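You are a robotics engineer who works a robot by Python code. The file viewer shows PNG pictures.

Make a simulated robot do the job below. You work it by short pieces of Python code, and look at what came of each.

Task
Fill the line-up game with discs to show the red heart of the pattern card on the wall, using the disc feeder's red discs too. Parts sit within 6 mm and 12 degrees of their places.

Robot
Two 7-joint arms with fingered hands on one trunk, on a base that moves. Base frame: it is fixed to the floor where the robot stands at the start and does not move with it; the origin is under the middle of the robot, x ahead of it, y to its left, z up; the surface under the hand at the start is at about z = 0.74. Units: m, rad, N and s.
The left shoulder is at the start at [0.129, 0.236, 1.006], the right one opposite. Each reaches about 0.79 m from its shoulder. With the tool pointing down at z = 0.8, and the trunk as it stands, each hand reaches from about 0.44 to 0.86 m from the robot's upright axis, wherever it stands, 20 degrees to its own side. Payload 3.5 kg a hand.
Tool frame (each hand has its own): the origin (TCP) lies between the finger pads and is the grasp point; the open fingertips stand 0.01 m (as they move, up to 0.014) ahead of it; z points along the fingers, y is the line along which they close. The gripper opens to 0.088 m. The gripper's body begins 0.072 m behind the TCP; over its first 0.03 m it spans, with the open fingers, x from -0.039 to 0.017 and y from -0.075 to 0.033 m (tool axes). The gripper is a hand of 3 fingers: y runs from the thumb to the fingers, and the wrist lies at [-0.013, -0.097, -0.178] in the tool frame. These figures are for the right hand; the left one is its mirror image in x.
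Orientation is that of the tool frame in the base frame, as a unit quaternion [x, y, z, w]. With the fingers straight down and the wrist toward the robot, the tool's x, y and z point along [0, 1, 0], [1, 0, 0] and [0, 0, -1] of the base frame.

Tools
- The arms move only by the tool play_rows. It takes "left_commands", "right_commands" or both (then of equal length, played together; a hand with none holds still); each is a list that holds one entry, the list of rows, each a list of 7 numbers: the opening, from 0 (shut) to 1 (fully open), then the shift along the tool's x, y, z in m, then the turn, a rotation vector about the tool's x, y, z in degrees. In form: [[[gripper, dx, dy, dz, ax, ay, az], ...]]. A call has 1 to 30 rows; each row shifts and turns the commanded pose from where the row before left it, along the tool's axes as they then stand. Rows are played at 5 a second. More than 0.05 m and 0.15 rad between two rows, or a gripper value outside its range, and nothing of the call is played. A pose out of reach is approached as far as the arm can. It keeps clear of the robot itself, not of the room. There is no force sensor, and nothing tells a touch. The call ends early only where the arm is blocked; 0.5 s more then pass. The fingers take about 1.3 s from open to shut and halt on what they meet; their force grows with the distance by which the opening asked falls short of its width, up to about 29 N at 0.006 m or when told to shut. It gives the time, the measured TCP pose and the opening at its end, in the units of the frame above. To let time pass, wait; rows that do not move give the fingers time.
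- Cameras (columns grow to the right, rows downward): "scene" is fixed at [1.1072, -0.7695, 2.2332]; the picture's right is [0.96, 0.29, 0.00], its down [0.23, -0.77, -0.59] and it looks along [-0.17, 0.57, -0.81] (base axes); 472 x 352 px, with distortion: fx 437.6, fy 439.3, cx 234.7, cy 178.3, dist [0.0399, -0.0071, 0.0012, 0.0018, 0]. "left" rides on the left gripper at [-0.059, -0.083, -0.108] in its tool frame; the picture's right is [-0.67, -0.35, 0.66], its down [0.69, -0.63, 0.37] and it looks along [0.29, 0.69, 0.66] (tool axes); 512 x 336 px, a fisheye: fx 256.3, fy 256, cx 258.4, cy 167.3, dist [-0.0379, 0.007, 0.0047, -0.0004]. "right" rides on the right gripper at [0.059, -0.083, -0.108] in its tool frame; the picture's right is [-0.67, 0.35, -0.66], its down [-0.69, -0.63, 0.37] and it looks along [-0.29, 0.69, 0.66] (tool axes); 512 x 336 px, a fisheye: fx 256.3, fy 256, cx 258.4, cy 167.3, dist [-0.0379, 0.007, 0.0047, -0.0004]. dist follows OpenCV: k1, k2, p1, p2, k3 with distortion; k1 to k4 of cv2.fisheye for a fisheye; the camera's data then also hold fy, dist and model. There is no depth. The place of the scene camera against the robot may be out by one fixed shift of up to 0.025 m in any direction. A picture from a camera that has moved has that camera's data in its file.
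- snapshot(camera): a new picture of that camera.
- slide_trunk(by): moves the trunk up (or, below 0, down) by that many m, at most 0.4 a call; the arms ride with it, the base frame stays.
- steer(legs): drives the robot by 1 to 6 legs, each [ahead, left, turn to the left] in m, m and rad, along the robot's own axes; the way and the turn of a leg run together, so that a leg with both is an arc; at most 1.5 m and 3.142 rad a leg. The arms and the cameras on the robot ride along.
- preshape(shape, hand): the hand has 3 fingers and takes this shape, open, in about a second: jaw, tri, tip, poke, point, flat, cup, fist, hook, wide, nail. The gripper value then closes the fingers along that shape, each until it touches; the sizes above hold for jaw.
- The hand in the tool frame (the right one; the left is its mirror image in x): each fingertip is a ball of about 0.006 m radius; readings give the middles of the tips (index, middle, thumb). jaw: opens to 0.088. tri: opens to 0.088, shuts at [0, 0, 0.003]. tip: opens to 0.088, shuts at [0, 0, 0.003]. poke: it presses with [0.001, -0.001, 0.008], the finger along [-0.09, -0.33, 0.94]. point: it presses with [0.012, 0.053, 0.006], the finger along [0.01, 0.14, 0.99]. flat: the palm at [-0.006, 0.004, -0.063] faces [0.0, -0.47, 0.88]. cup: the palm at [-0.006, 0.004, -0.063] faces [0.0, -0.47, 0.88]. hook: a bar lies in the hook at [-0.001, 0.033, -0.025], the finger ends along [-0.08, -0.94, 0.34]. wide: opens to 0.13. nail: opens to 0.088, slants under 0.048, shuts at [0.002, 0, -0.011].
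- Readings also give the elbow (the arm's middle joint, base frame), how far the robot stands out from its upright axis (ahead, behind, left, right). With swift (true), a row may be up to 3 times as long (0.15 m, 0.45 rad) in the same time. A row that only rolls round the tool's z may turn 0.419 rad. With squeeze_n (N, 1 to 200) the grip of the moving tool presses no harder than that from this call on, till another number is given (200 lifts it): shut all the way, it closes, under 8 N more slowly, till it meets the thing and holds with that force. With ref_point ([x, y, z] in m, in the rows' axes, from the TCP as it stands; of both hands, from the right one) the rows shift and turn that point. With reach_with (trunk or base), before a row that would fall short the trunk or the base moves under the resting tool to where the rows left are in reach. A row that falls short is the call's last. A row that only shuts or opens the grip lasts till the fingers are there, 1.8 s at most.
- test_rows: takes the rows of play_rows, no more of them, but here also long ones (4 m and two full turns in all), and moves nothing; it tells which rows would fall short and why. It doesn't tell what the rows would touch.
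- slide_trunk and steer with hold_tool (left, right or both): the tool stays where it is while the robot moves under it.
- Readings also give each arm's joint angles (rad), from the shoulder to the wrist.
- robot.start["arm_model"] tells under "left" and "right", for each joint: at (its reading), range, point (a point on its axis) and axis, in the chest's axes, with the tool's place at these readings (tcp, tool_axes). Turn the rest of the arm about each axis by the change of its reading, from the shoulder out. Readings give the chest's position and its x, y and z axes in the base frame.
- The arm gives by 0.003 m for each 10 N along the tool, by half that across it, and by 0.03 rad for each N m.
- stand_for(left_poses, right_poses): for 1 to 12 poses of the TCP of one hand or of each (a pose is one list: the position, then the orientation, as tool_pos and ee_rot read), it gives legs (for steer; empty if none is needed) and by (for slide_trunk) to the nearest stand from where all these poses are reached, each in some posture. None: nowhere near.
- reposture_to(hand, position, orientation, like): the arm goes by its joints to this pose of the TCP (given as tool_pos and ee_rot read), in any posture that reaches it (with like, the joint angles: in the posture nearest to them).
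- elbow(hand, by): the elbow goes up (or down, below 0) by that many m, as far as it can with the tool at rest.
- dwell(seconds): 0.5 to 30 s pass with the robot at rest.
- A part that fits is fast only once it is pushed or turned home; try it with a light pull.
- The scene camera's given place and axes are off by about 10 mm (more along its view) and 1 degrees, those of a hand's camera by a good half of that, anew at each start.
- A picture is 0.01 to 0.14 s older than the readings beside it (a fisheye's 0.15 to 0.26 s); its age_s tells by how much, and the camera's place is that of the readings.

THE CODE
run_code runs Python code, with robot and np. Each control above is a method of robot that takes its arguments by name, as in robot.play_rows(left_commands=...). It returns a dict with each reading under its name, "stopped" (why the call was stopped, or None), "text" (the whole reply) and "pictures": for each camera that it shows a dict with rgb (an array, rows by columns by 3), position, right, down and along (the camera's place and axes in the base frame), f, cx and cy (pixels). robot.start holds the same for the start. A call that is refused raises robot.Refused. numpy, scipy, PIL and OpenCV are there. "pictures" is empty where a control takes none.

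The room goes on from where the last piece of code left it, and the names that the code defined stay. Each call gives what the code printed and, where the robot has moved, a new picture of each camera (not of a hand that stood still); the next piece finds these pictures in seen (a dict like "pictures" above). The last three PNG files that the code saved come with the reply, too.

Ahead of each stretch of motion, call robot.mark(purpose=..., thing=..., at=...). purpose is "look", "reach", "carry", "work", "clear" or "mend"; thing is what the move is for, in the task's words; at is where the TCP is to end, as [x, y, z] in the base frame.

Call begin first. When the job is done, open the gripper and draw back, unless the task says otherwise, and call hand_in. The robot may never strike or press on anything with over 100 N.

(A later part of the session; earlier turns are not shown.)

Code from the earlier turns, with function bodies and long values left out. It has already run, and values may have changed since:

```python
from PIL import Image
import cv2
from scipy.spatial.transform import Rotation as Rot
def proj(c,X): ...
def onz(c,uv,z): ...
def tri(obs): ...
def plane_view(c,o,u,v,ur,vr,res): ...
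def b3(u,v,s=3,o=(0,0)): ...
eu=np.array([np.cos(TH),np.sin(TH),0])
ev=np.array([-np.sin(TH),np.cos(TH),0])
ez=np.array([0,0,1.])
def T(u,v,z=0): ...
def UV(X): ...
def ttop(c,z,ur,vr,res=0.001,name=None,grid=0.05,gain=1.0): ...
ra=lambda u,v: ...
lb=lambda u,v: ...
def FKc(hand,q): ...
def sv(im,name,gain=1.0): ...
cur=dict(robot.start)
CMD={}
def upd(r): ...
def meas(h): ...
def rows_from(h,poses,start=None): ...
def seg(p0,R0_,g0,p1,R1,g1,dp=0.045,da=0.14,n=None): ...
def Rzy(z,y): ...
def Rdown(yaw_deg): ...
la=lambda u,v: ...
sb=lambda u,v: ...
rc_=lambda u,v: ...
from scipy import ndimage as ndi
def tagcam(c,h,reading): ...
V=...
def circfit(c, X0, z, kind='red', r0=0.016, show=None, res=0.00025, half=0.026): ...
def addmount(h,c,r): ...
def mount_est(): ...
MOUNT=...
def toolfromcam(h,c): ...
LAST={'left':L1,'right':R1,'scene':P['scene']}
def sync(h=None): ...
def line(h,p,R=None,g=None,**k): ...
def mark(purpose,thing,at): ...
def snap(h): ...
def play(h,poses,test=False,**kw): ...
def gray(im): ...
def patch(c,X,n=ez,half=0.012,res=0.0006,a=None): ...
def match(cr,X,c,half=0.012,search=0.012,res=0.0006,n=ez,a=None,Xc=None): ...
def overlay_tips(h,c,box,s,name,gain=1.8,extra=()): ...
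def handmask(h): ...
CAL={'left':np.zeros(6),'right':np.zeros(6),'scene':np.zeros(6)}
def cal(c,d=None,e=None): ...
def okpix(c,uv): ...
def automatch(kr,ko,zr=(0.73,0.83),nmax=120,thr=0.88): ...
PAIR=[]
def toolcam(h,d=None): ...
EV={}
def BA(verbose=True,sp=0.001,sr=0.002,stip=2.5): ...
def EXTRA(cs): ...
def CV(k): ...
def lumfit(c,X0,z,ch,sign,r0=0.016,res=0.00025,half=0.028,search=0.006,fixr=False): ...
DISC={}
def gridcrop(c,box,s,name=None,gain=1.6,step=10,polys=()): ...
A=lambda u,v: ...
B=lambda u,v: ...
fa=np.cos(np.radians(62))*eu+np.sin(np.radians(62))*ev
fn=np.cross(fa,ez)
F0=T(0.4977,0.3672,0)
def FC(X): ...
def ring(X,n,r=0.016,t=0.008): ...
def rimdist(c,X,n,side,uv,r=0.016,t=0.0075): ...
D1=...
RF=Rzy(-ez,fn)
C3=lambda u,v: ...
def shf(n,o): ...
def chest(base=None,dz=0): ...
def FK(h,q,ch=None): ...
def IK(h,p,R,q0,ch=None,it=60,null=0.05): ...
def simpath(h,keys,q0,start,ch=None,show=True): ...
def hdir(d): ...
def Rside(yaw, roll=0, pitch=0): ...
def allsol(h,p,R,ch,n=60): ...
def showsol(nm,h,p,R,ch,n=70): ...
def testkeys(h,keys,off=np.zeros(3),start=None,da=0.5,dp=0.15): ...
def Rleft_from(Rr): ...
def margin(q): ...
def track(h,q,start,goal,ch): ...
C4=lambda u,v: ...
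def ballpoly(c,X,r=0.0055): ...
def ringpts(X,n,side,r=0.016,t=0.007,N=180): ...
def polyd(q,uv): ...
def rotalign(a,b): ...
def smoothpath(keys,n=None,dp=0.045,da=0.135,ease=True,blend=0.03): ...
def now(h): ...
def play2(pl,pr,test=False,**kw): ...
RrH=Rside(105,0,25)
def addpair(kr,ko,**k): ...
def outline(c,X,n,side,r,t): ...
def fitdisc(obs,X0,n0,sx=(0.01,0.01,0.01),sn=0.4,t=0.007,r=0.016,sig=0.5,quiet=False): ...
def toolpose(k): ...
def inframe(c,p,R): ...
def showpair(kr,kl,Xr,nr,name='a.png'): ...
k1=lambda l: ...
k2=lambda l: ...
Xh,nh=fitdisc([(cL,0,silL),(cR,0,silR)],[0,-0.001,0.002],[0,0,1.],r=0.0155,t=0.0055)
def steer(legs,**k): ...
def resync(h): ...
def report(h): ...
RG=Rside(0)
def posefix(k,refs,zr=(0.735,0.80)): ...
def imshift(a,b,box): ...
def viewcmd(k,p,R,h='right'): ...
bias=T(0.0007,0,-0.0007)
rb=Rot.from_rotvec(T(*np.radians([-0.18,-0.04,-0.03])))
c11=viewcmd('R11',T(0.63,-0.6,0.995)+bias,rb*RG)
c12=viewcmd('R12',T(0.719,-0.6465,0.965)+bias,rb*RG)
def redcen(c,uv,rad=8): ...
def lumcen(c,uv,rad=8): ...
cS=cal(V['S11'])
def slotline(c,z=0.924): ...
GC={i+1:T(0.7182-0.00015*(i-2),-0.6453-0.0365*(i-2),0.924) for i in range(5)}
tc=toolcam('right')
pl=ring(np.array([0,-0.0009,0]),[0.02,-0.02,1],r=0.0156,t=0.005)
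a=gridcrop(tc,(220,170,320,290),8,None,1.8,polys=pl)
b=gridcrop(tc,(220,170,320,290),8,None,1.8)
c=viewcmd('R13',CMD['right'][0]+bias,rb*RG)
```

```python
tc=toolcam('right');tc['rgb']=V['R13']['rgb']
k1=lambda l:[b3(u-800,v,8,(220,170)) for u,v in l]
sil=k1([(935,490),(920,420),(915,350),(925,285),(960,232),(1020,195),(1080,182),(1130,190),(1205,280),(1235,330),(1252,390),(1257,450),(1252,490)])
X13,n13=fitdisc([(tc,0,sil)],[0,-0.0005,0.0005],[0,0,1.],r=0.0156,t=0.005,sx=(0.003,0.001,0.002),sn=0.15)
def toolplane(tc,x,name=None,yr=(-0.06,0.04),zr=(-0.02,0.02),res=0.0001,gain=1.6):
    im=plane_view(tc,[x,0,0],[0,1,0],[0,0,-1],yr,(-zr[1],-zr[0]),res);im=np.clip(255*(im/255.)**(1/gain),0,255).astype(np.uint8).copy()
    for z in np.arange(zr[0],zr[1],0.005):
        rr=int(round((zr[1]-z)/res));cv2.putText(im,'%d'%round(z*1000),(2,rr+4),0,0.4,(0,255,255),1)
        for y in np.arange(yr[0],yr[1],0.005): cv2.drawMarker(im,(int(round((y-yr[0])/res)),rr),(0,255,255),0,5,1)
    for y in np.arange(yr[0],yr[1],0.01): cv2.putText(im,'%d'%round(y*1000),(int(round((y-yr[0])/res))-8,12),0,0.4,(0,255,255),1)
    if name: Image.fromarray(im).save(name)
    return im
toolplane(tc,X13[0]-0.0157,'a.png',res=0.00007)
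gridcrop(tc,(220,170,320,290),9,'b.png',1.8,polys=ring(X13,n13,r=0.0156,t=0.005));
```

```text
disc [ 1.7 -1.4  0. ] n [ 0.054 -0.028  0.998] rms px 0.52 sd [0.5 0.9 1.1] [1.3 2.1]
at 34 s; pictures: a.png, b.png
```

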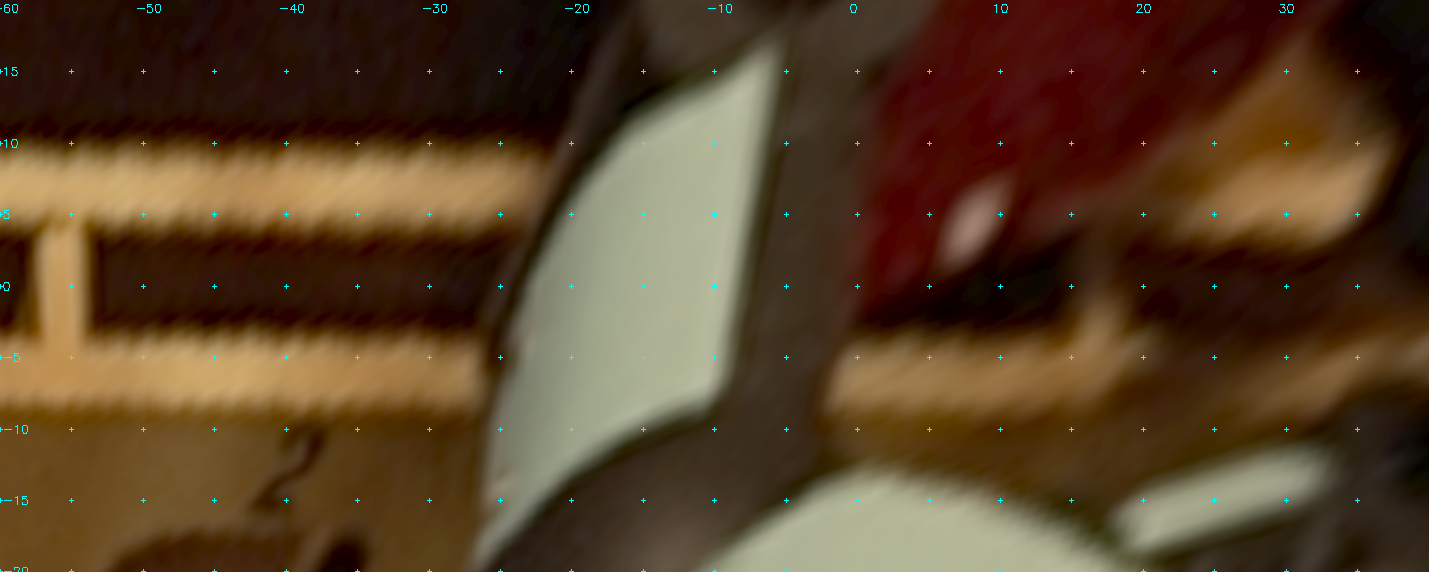

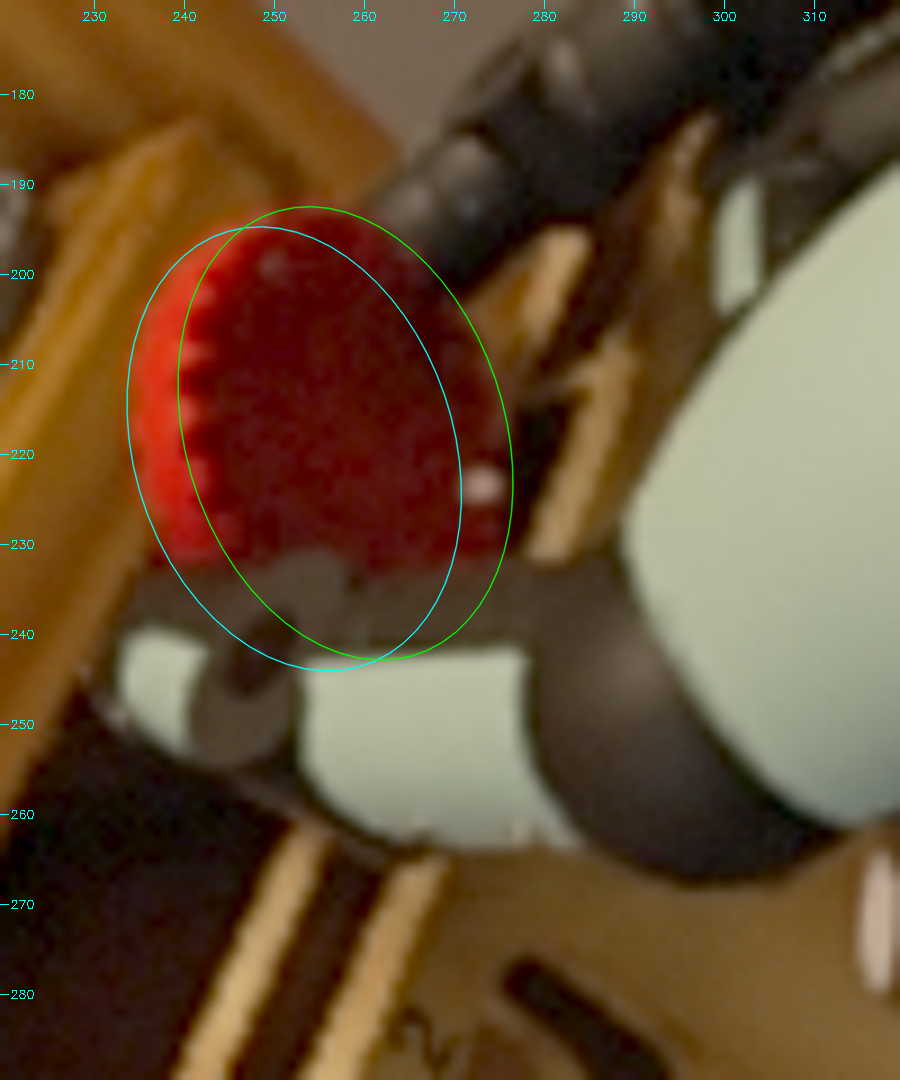

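```python
mark('mend','red disc caught on the rim of column 3',GC[3]+ez*0.0175)
p0=CMD['right'][0]
r=play('right',[(p0+ez*0.005,RG,0),(p0+ez*0.005-eu*0.0013,RG,0)])
V['R14']=LAST['right'];tc=toolcam('right');tc['rgb']=V['R14']['rgb']
gridcrop(tc,(220,170,320,290),9,'b.png',1.8,polys=ring(np.array([0,-0.0009,0]),[0.02,-0.02,1],r=0.0156,t=0.005));
toolplane(tc,-0.017,'a.png',res=0.00007);
```

```text
right cmd [ 0.7169 -0.6453  0.9415] cam [ 0.5 -1.4 -0.6] rd [-0.5 -1.4 -1.2] deg [-0.28 -0.02 -0.1 ] open 0.025 q [ 1.06  0.62  0.2   1.16 -0.37 -0.78  2.63] elb [ 0.26 -0.51  0.84] t 35.3
at 35 s; pictures: scene, right, b.png, a.png
```

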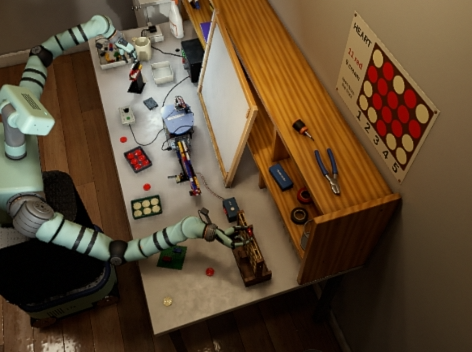

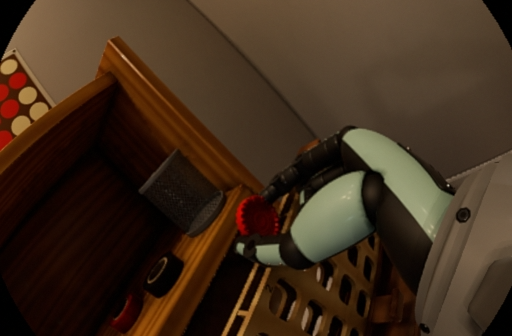

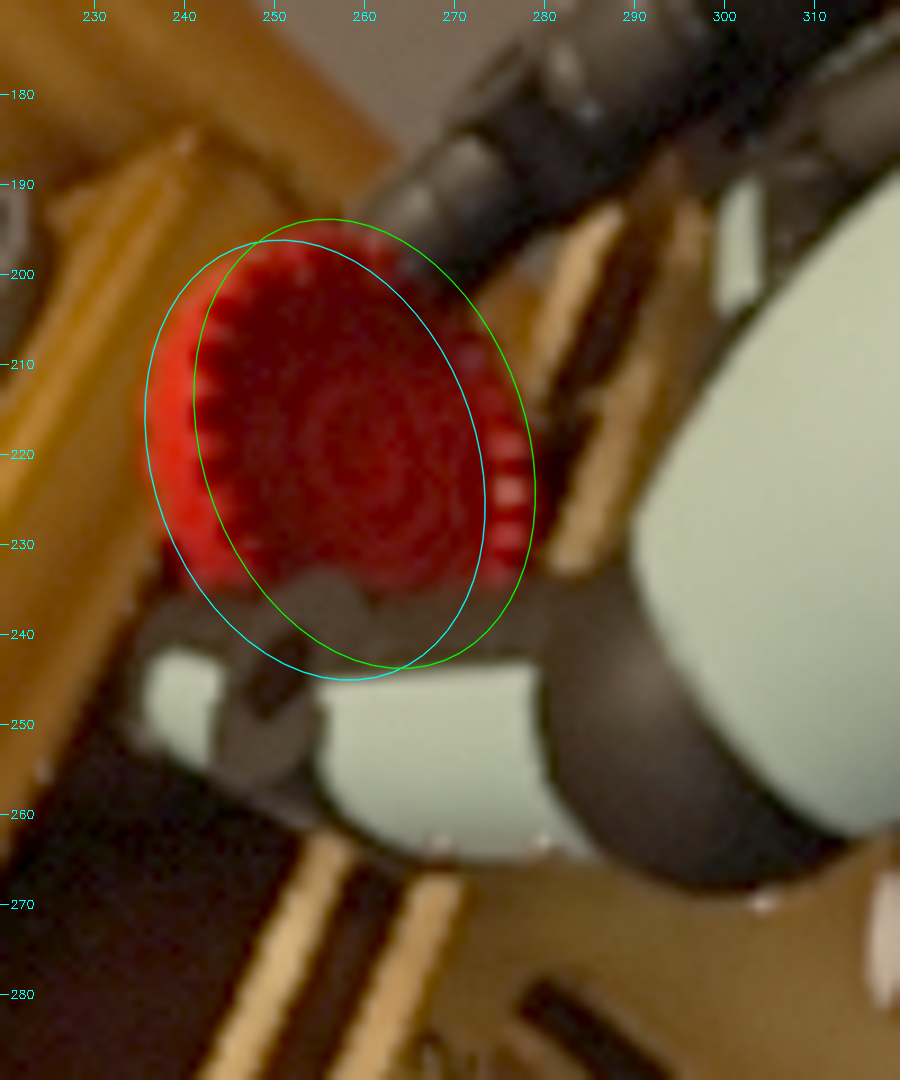

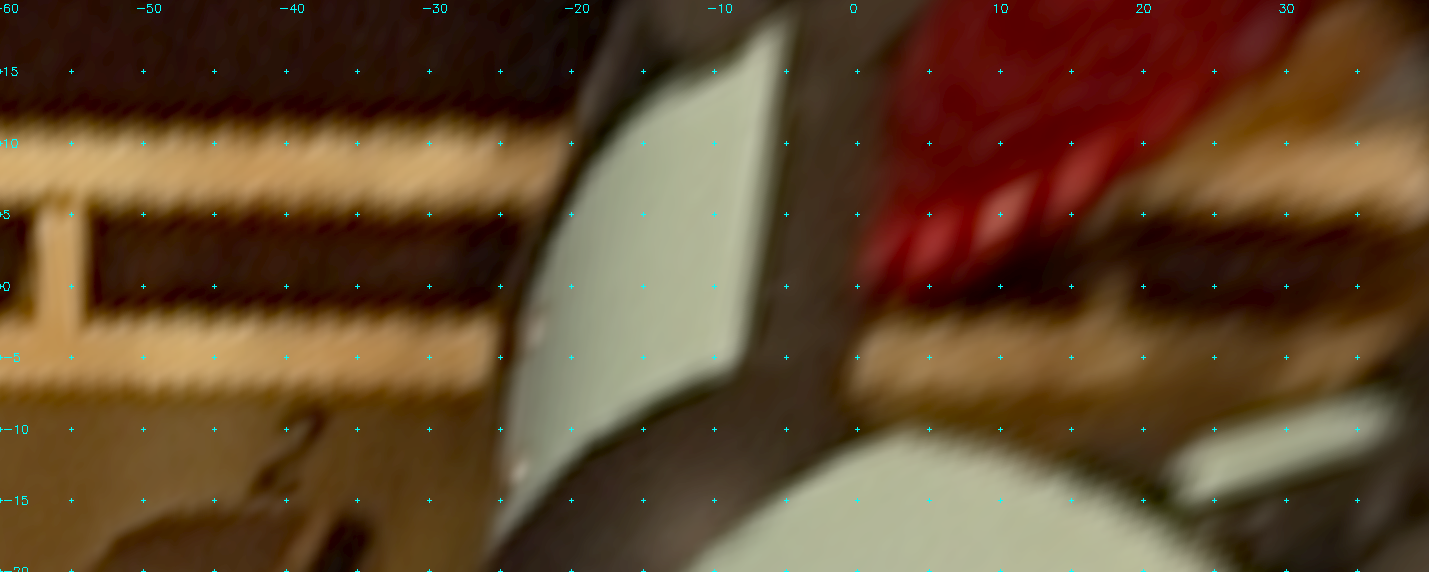

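```python
p0=CMD['right'][0]
mark('carry','red disc from the feeder, into column 3',p0-ez*0.005)
r=play('right',line('right',p0-ez*0.005,RG,n=2))
V['R15']=LAST['right'];tc=toolcam('right');tc['rgb']=V['R15']['rgb']
gridcrop(tc,(220,170,320,290),9,'b.png',1.8,polys=ring(np.array([0,-0.0009,0]),[0.02,-0.02,1],r=0.0156,t=0.005));
toolplane(tc,-0.0117,'a.png',res=0.00007);
```

```text
right cmd [ 0.7169 -0.6453  0.9365] cam [ 0.7 -1.7 -0.2] rd [1.  0.1 2.1] deg [-0.24 -0.05 -0.04] open 0.025 q [ 1.06  0.62  0.2   1.15 -0.38 -0.78  2.64] elb [ 0.27 -0.51  0.84] t 36.1
at 36 s; pictures: scene, right, b.png, a.png
```

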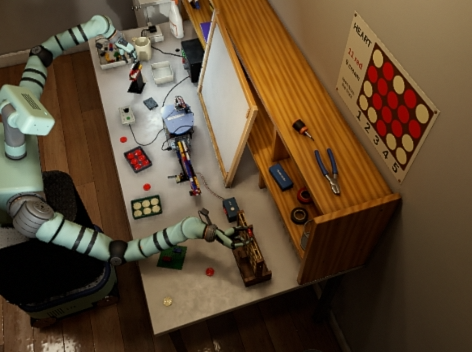

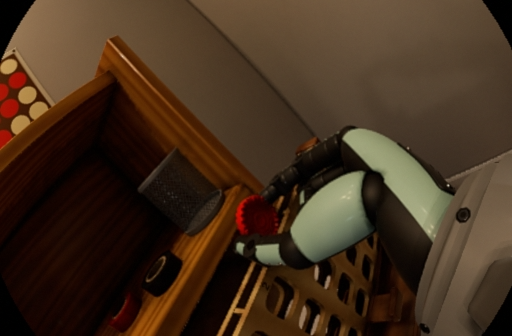

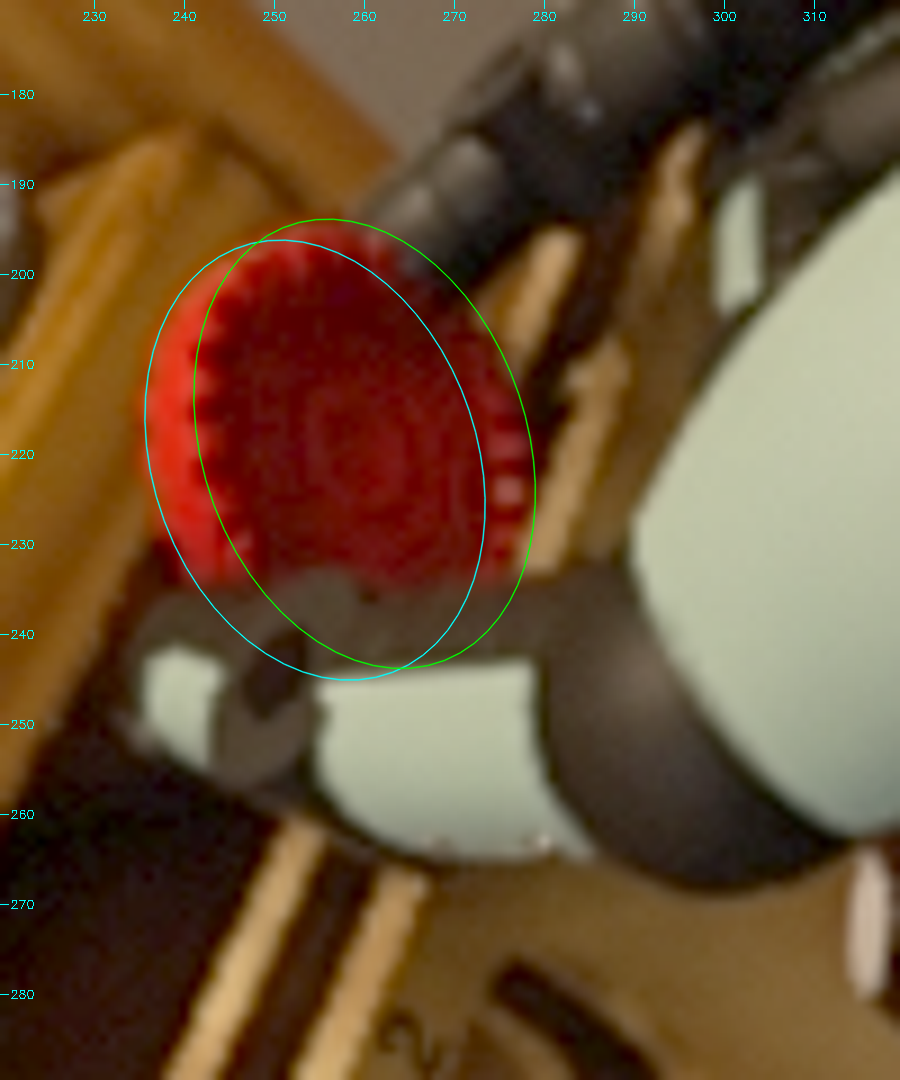

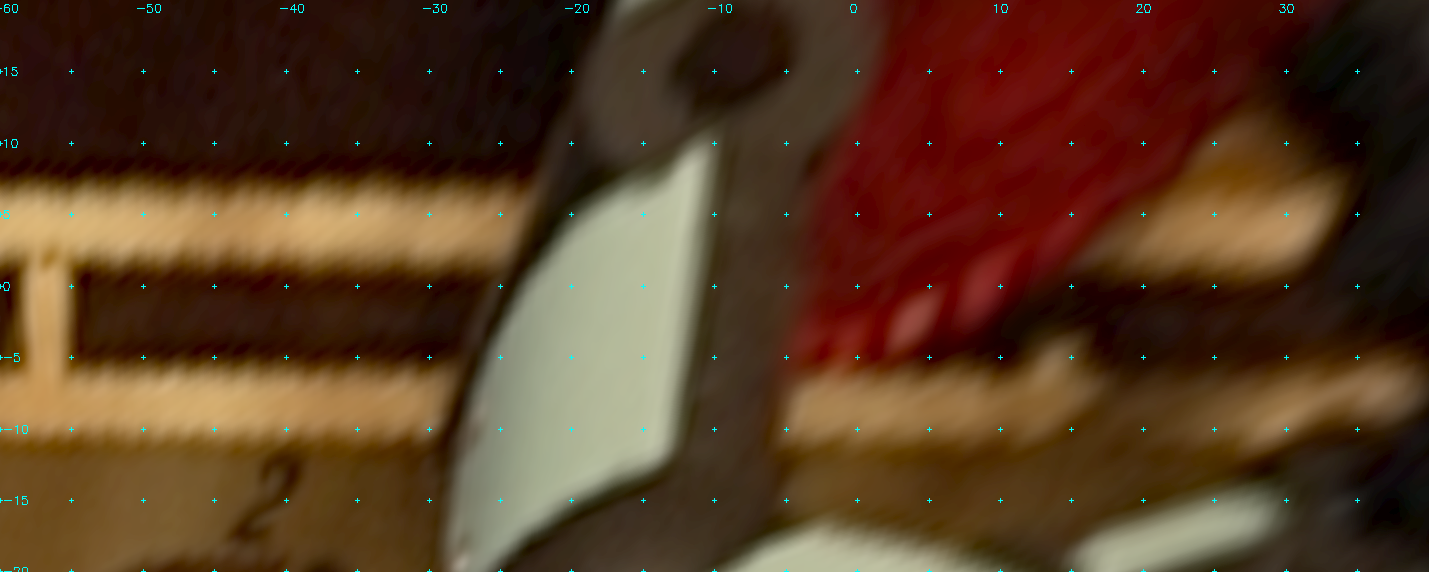

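```python
p0=CMD['right'][0]
r=play('right',line('right',p0-ez*0.005,RG,n=2))
V['R16']=LAST['right'];tc=toolcam('right');tc['rgb']=V['R16']['rgb']
gridcrop(tc,(220,170,320,290),9,'b.png',1.8,polys=ring(np.array([0,-0.0009,0]),[0.02,-0.02,1],r=0.0156,t=0.005));
toolplane(tc,-0.0085,'a.png',res=0.00007);
```

```text
right cmd [ 0.7169 -0.6453  0.9315] cam [-0.6 -0.4 -0.2] rd [ 0.4 -0.2  0.7] deg [-0.19 -0.04 -0.08] open 0.025 q [ 1.05  0.61  0.2   1.15 -0.4  -0.77  2.65] elb [ 0.26 -0.51  0.83] t 36.7
at 37 s; pictures: scene, right, b.png, a.png
```

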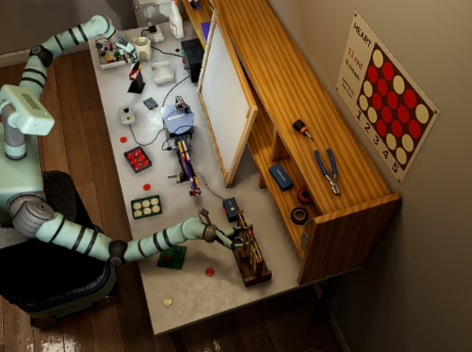

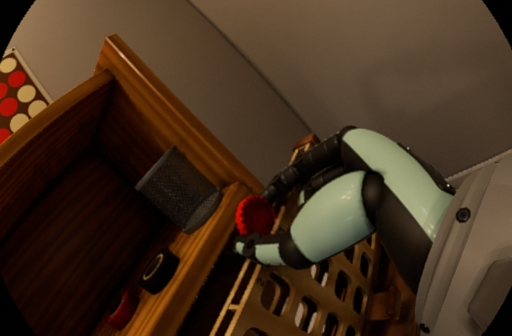

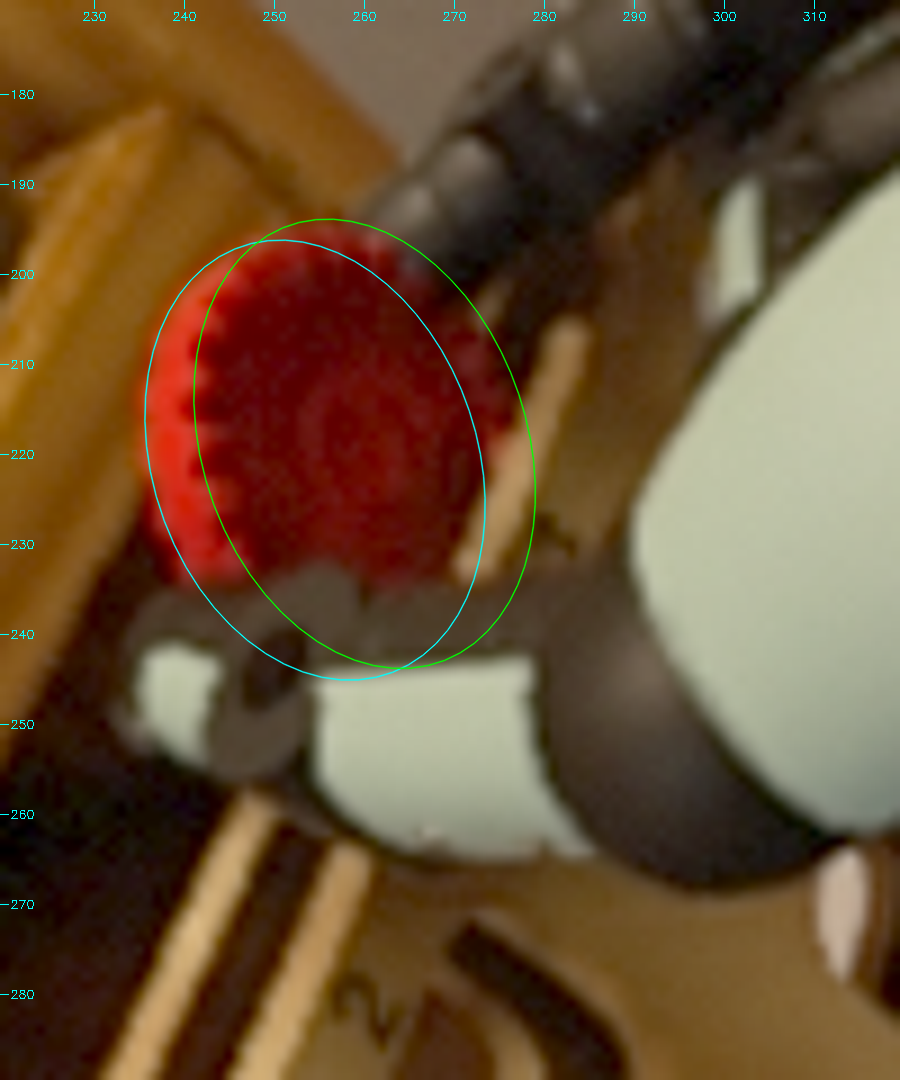

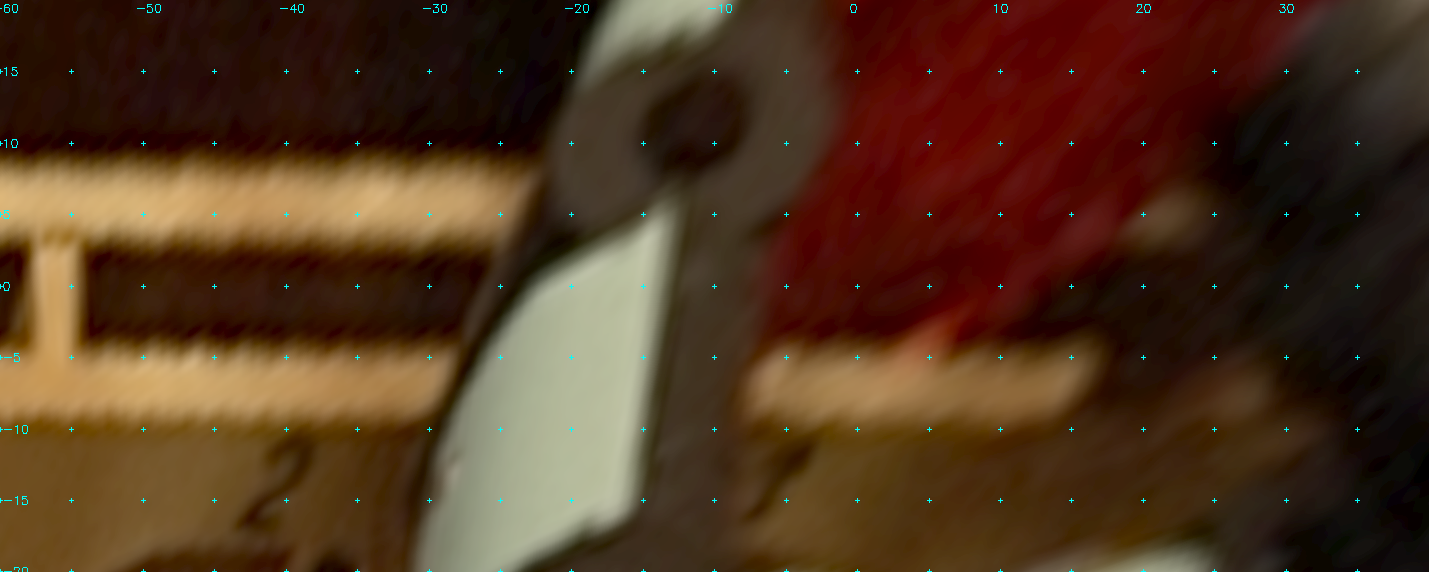

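```python
p0=CMD['right'][0];tg=p0+T(-0.03,0.0,0.025)
mark('clear','red disc in column 3',tg)
r=play('right',[(p0,RG,0.49),(p0+T(-0.003,0,0.01),RG,0.49),(tg,RG,0.49)])
V['R17']=LAST['right']
def front(c,name=None,gain=1.7,res=0.0003):
    im=plane_view(c,T(0.713,0,0),-ev,-ez,(0.53,0.76),(-0.96,-0.74),res);im=np.clip(255*(im/255.)**(1/gain),0,255).astype(np.uint8)
    if name: Image.fromarray(im).save(name)
    return im
front(cal(V['R17']),'a.png');
```

```text
right cmd [ 0.6869 -0.6453  0.9565] cam [ 1.1 -0.7 -0.4] rd [0.6 1.2 0.3] deg [-0.24  0.03 -0.06] open 0.0421 q [ 0.98  0.62  0.25  1.35 -0.24 -0.89  2.54] elb [ 0.25 -0.52  0.82] t 39.0
at 39 s; pictures: scene, right, a.png
```

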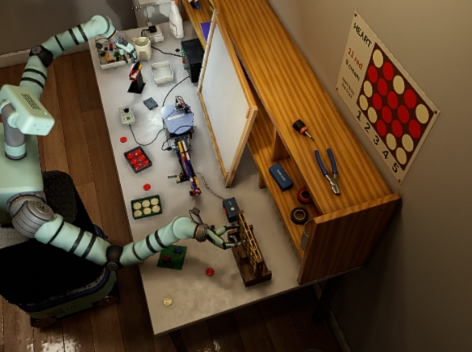

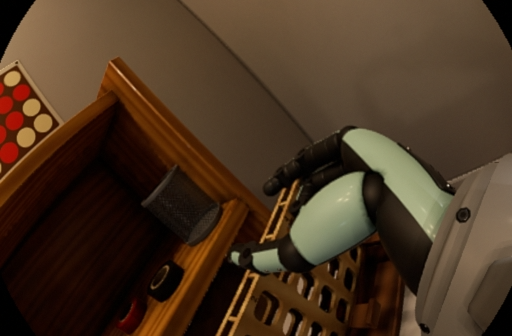

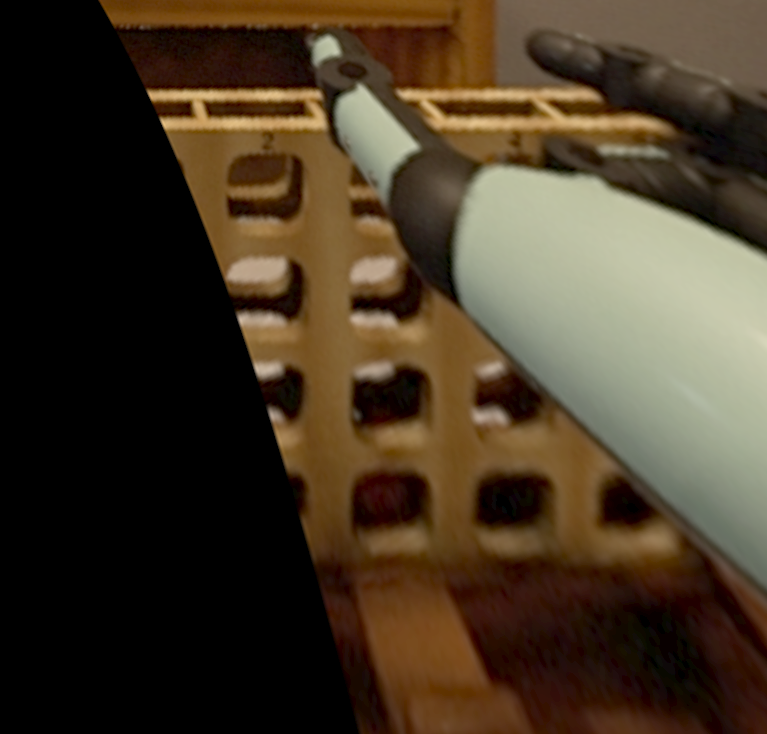

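```python
GRID={i:[] for i in range(1,6)};GRID[3].append('r')
GC={i+1:T(0.7169-0.00015*(i-2),-0.6450-0.0365*(i-2),0.924) for i in range(5)}
def static(p):  # leave out matches on the tower, which moved
    return True
n0=len(PAIR)
for a in('L3','L4','L1','R1'): addpair('L11',a,zr=(0.735,0.80))
def ontower(k,uv):
    for z in(0.745,0.8,0.86):
        q=FC(onz(CV(k),uv,z)[0])
        if -0.02<q[0]<0.12 and -0.07<q[1]<0.04: return True
    return False
PAIR[n0:]=[p for p in PAIR[n0:] if not ontower(p[0],p[2])]
PAIR[:]=[p for p in PAIR if not(p[0]=='L6' and ontower(p[0],p[2]))]
KNOWN=[]
def EXTRA(cs): return [ (proj(cs['S'],X)[0]-uv)/0.7 for X,uv in KNOWN]
for k,p in(('S11',T(0.63,-0.6,0.995)),('S12',T(0.719,-0.6465,0.965))):
    c=cal(V[k]);X=p+RG.apply(Xh)+ez*0.004;KNOWN.append((X,redcen(c,proj(c,X)[0]+[0,-2])+[0.2,0.4]))
CALold={k:v.copy() for k,v in CAL.items()}
BA(False);print(EV['L11'],EV['L6'])
gridcrop(CV('L11'),(270,195,380,280),12,'a.png',2.2)
gridcrop(CV('L6'),(290,160,400,245),12,'b.png',2.2);
```

```text
L11 L3 78; L11 L4 55; L11 L1 52; L11 R1 30; left [ 2.7 -1.9  7.3] [-0.33  0.07  0.42] sd [0.8 1.  1.3] [0.16 0.15 0.1 ]
right [-2.8 -3.6 -8.3] [-0.07 -0.02 -0.24] sd [1.  0.9 1.3] [0.12 0.16 0.11]
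scene [ -3.2   9.7 -37.1] [-0.77  0.11  0.33] sd [9.3 6.8 7. ] [0.23 0.32 0.24]
left [-0.6 -0. ] left [ 0.  -1.2] left [-3.  -0.6] right [-1.8  0.9] right [-1.6  0.7] right [ 0.9 -0.4] [-0.00032046  0.00050306 -0.00016339  0.00069555  0.00125167  0.00021592] [ 1.93213685e-05 -7.19178459e-04 -7.95327538e-04  6.37143363e-04
 -7.36943410e-04 -6.52663815e-04]
at 39 s; pictures: a.png, b.png
```

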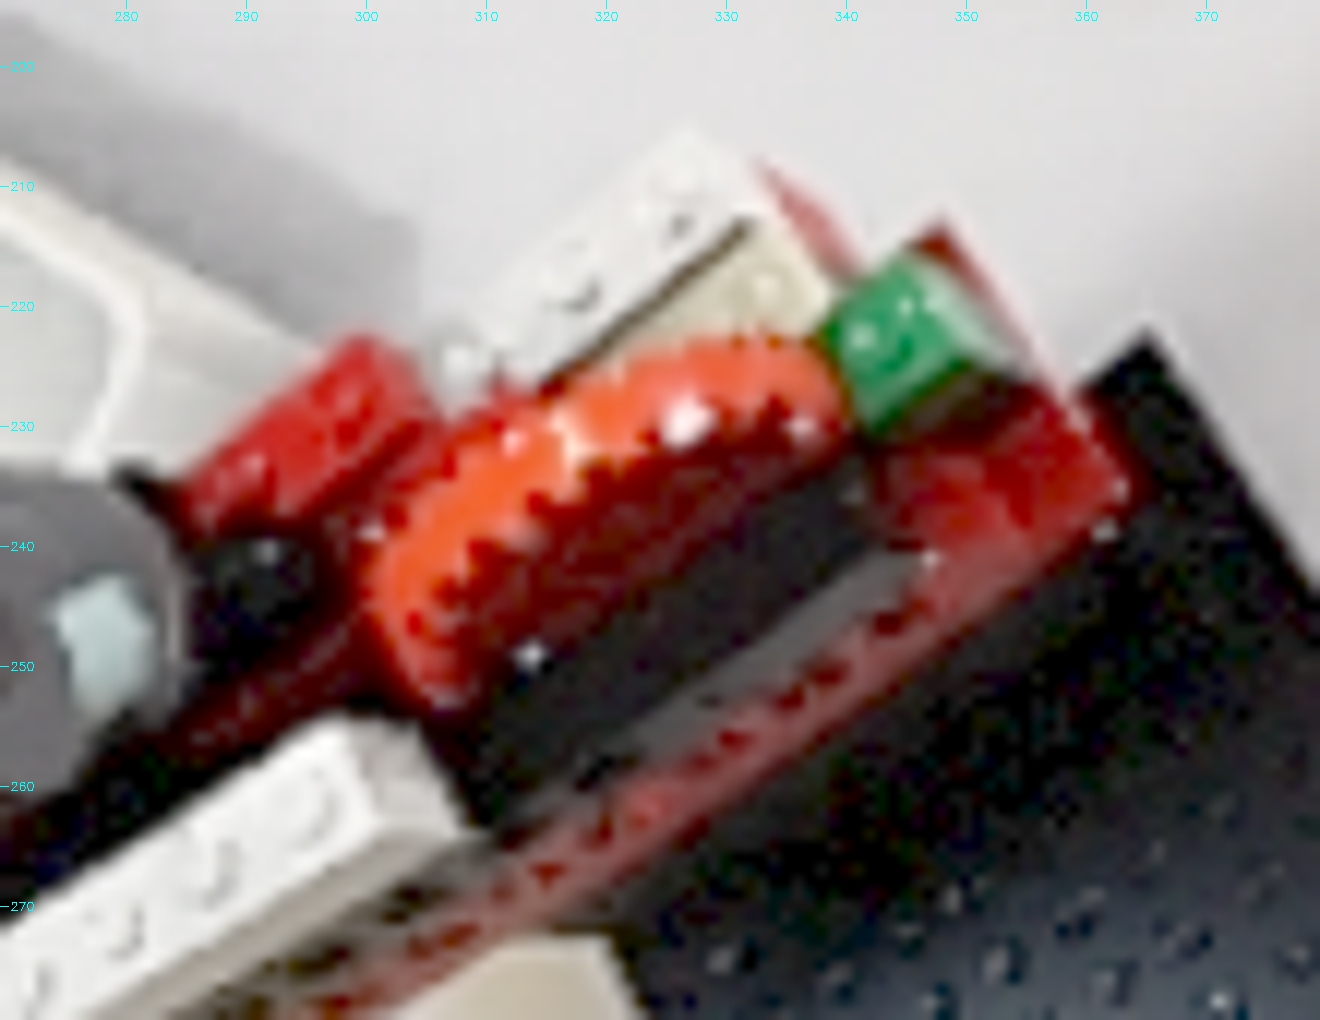

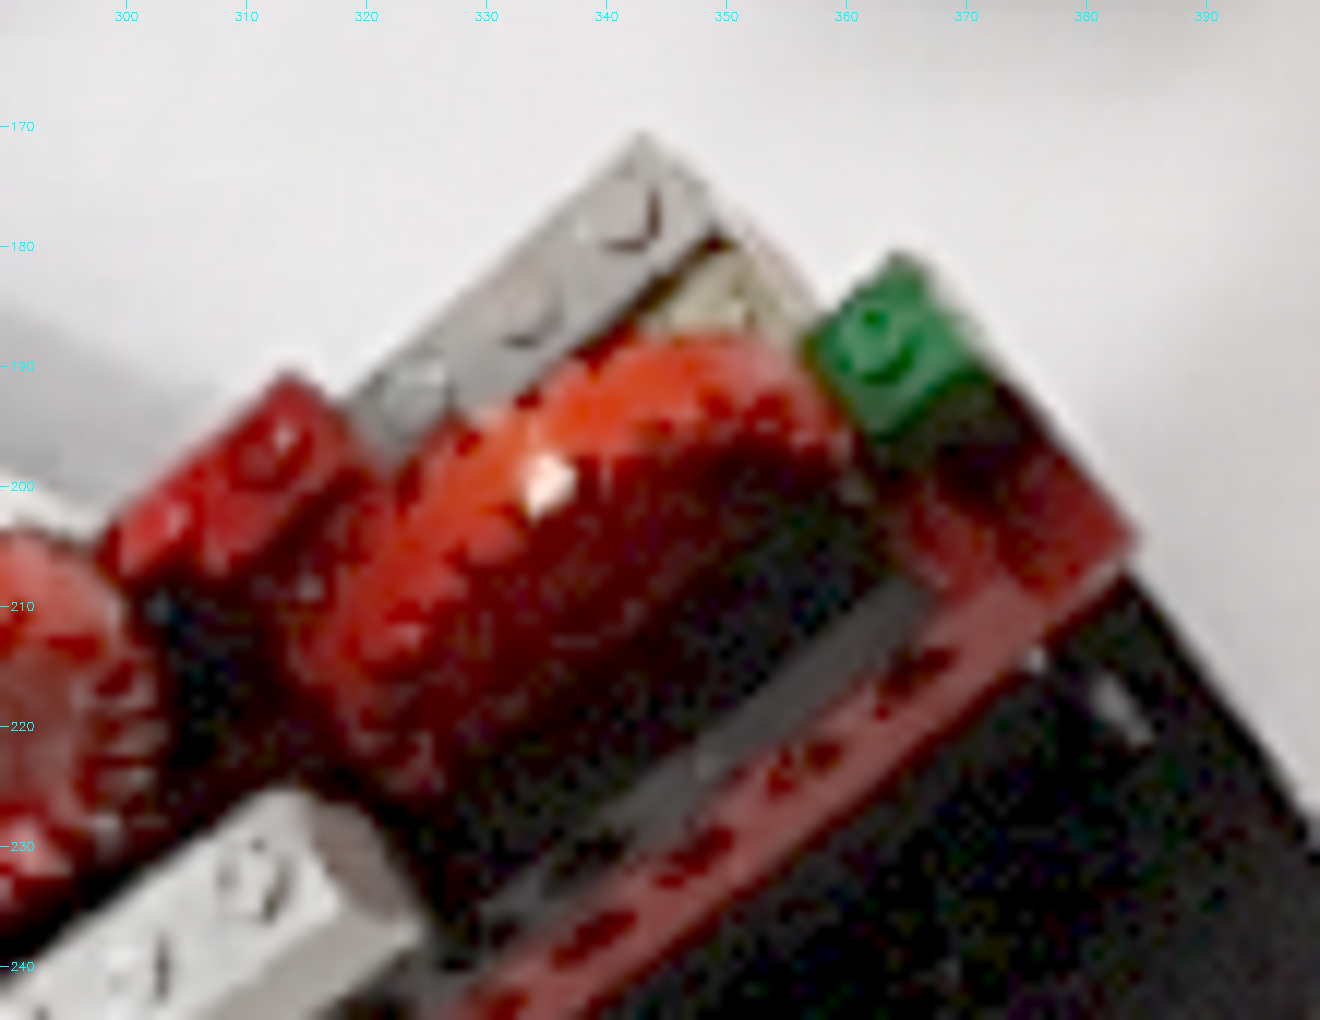

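```python
c=CV('L11');q=lambda u,v:b3(u,v,12,(270,195))
ref={'w1':((345,712),(0.0386,-0.0038,0.8651)),'w2':((385,812),(0.0378,-0.0127,0.8659)),'wb':((688,122),(0.0035,0.02,0.8513)),'wb2':((752,215),(0.0034,0.0116,0.8513)),'rb':((362,335),(0.0268,0.0174,0.8622)),'green':((885,340),(0.0009,0.0008,0.8498))}
for n,(uv,X) in ref.items(): Y=FC(onz(c,q(*uv),X[2])[0]);print(n,Y,np.round((Y-X)*1000,1))
for n,uv in(('far end',b3(20,1040,7,(240,150))),): print(n,FC(onz(c,uv,0.8645)[0]))
farp=[q(*p) for p in[(800,345),(740,333),(660,352),(570,395),(480,440),(400,520),(368,590)]];nearp=[q(*p) for p in[(830,430),(760,415),(660,440),(570,490),(490,560),(440,640),(440,700)]]
for z in(0.8455,0.848):
    X,n=fitdisc([(c,1,farp),(c,-1,nearp)],D1*[1,1,0]+ez*z,fn,sx=(0.005,0.005,0.0002),r=0.0157,t=0.006,sn=0.1,quiet=True);print(FC(X),np.round([n@fa,n@fn,n[2]],3))
# near black wall top edge
for z in(0.842,0.846,0.85): print(z,FC(onz(c,q(850,470),z)[0]),FC(onz(c,q(890,545),z)[0]),FC(onz(CV('L4'),b3(1100,480,8,(220,140)),z)[0]))
```

```text
w1 [ 0.0365 -0.0038  0.8651] [-2.1  0.   0. ]
w2 [ 0.0369 -0.011   0.8659] [-0.9  1.7  0. ]
wb [0.0019 0.0195 0.8513] [-1.6 -0.5  0. ]
wb2 [0.002  0.0113 0.8513] [-1.4 -0.3  0. ]
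rb [0.0244 0.0174 0.8622] [-2.4  0.   0. ]
green [-1.000e-04 -7.000e-04  8.498e-01] [-1.  -1.5  0. ]
far end [ 0.1011 -0.0067  0.8645]
[0.0227 0.0035 0.8455] [-0.013  1.     0.013]
[0.0217 0.0023 0.848 ] [-0.021  1.     0.009]
0.842 [ 0.0082 -0.0029  0.842 ] [ 0.0088 -0.0087  0.842 ] [ 0.0079 -0.008   0.842 ]
0.846 [ 0.0072 -0.0044  0.846 ] [ 0.0077 -0.0102  0.846 ] [ 0.0075 -0.0099  0.846 ]
0.85 [ 0.0062 -0.006   0.85  ] [ 0.0067 -0.0116  0.85  ] [ 0.0071 -0.0118  0.85  ]
at 39 s; pictures: none, as the robot has not moved
```

```python
H=T(0.41,-0.06,0.96);pHs=H-RrH.apply([0,0,0.06])
tgL=F0+fa*0.018+fn*0.003+ez*0.867
mark('reach',"disc feeder's last red disc",tgL-ez*0.005)
kr=[now('right'),(T(0.62,-0.60,0.99),RG,0.49),(T(0.47,-0.34,1.0),Rside(55,0,12),0.49),(pHs,RrH,0.49)]
pr=smoothpath(kr,blend=0.08)
pl=smoothpath([now('left'),(tgL+ez*0.03,RF,0.22),(tgL,RF,0.22)],n=len(pr),blend=0.01)
t=play2(pl,pr,test=True);print(len(pr),t)
if t.startswith('every row'):
    r=play2(pl,pr);print(r['left_fingertips'])
    V['L18']=LAST['left'];V['R18']=LAST['right'];c=cal(V['L18']);p,R=CMD['left']
    D1=F0+fa*0.022+fn*0.003+ez*0.8465
    gridcrop(c,(215,160,345,280),10,'a.png',2.0,polys=ring(D1,fn,r=0.0157,t=0.006)+[ballpoly(c,p+R.apply(t),0.005) for t in cur['left_fingertips']])
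    uv=proj(cal(V['R18']),D1)[0].astype(int);gridcrop(cal(V['R18']),(uv[0]-30,uv[1]-30,uv[0]+30,uv[1]+30),16,'b.png',1.6)
```

```text
17 every row is in reach
left fingertips at the last pose, as now bent (base frame): [[0.208, 0.609, 0.863], [0.187, 0.615, 0.906], [0.174, 0.605, 0.864]]
right fingertips at the last pose, as now bent (base frame): [[0.425, 0.18, 0.984], [0.439, 0.129, 0.997], [0.391, 0.137, 0.985]]
left cmd [0.5088 0.3817 0.867 ] cam [ 0.7  0.7 -0.8] rd [-0.1  0.1 -1.7] deg [-0.11  0.3  -0.06] open 0.0207 q [ 1.28  1.67 -1.    1.19  2.52 -1.22 -0.41] elb [0.15 0.37 1.05] t 42.9
right cmd [ 0.4241 -0.1125  0.9854] cam [ 0.3 -0.5 -0. ] rd [0.1 1.5 0.1] deg [ 0.   -0.25 -0.17] open 0.0421 q [ 1.14  0.57 -0.29  2.12  1.5  -1.4   1.79] elb [ 0.28 -0.48  0.85] t 42.9
[[-0.0006, 0.0156, 0.0028], [0.0086, -0.0031, -0.0395], [-0.0005, -0.0156, 0.0023]]
at 43 s; pictures: scene, right, left, a.png, b.png
```

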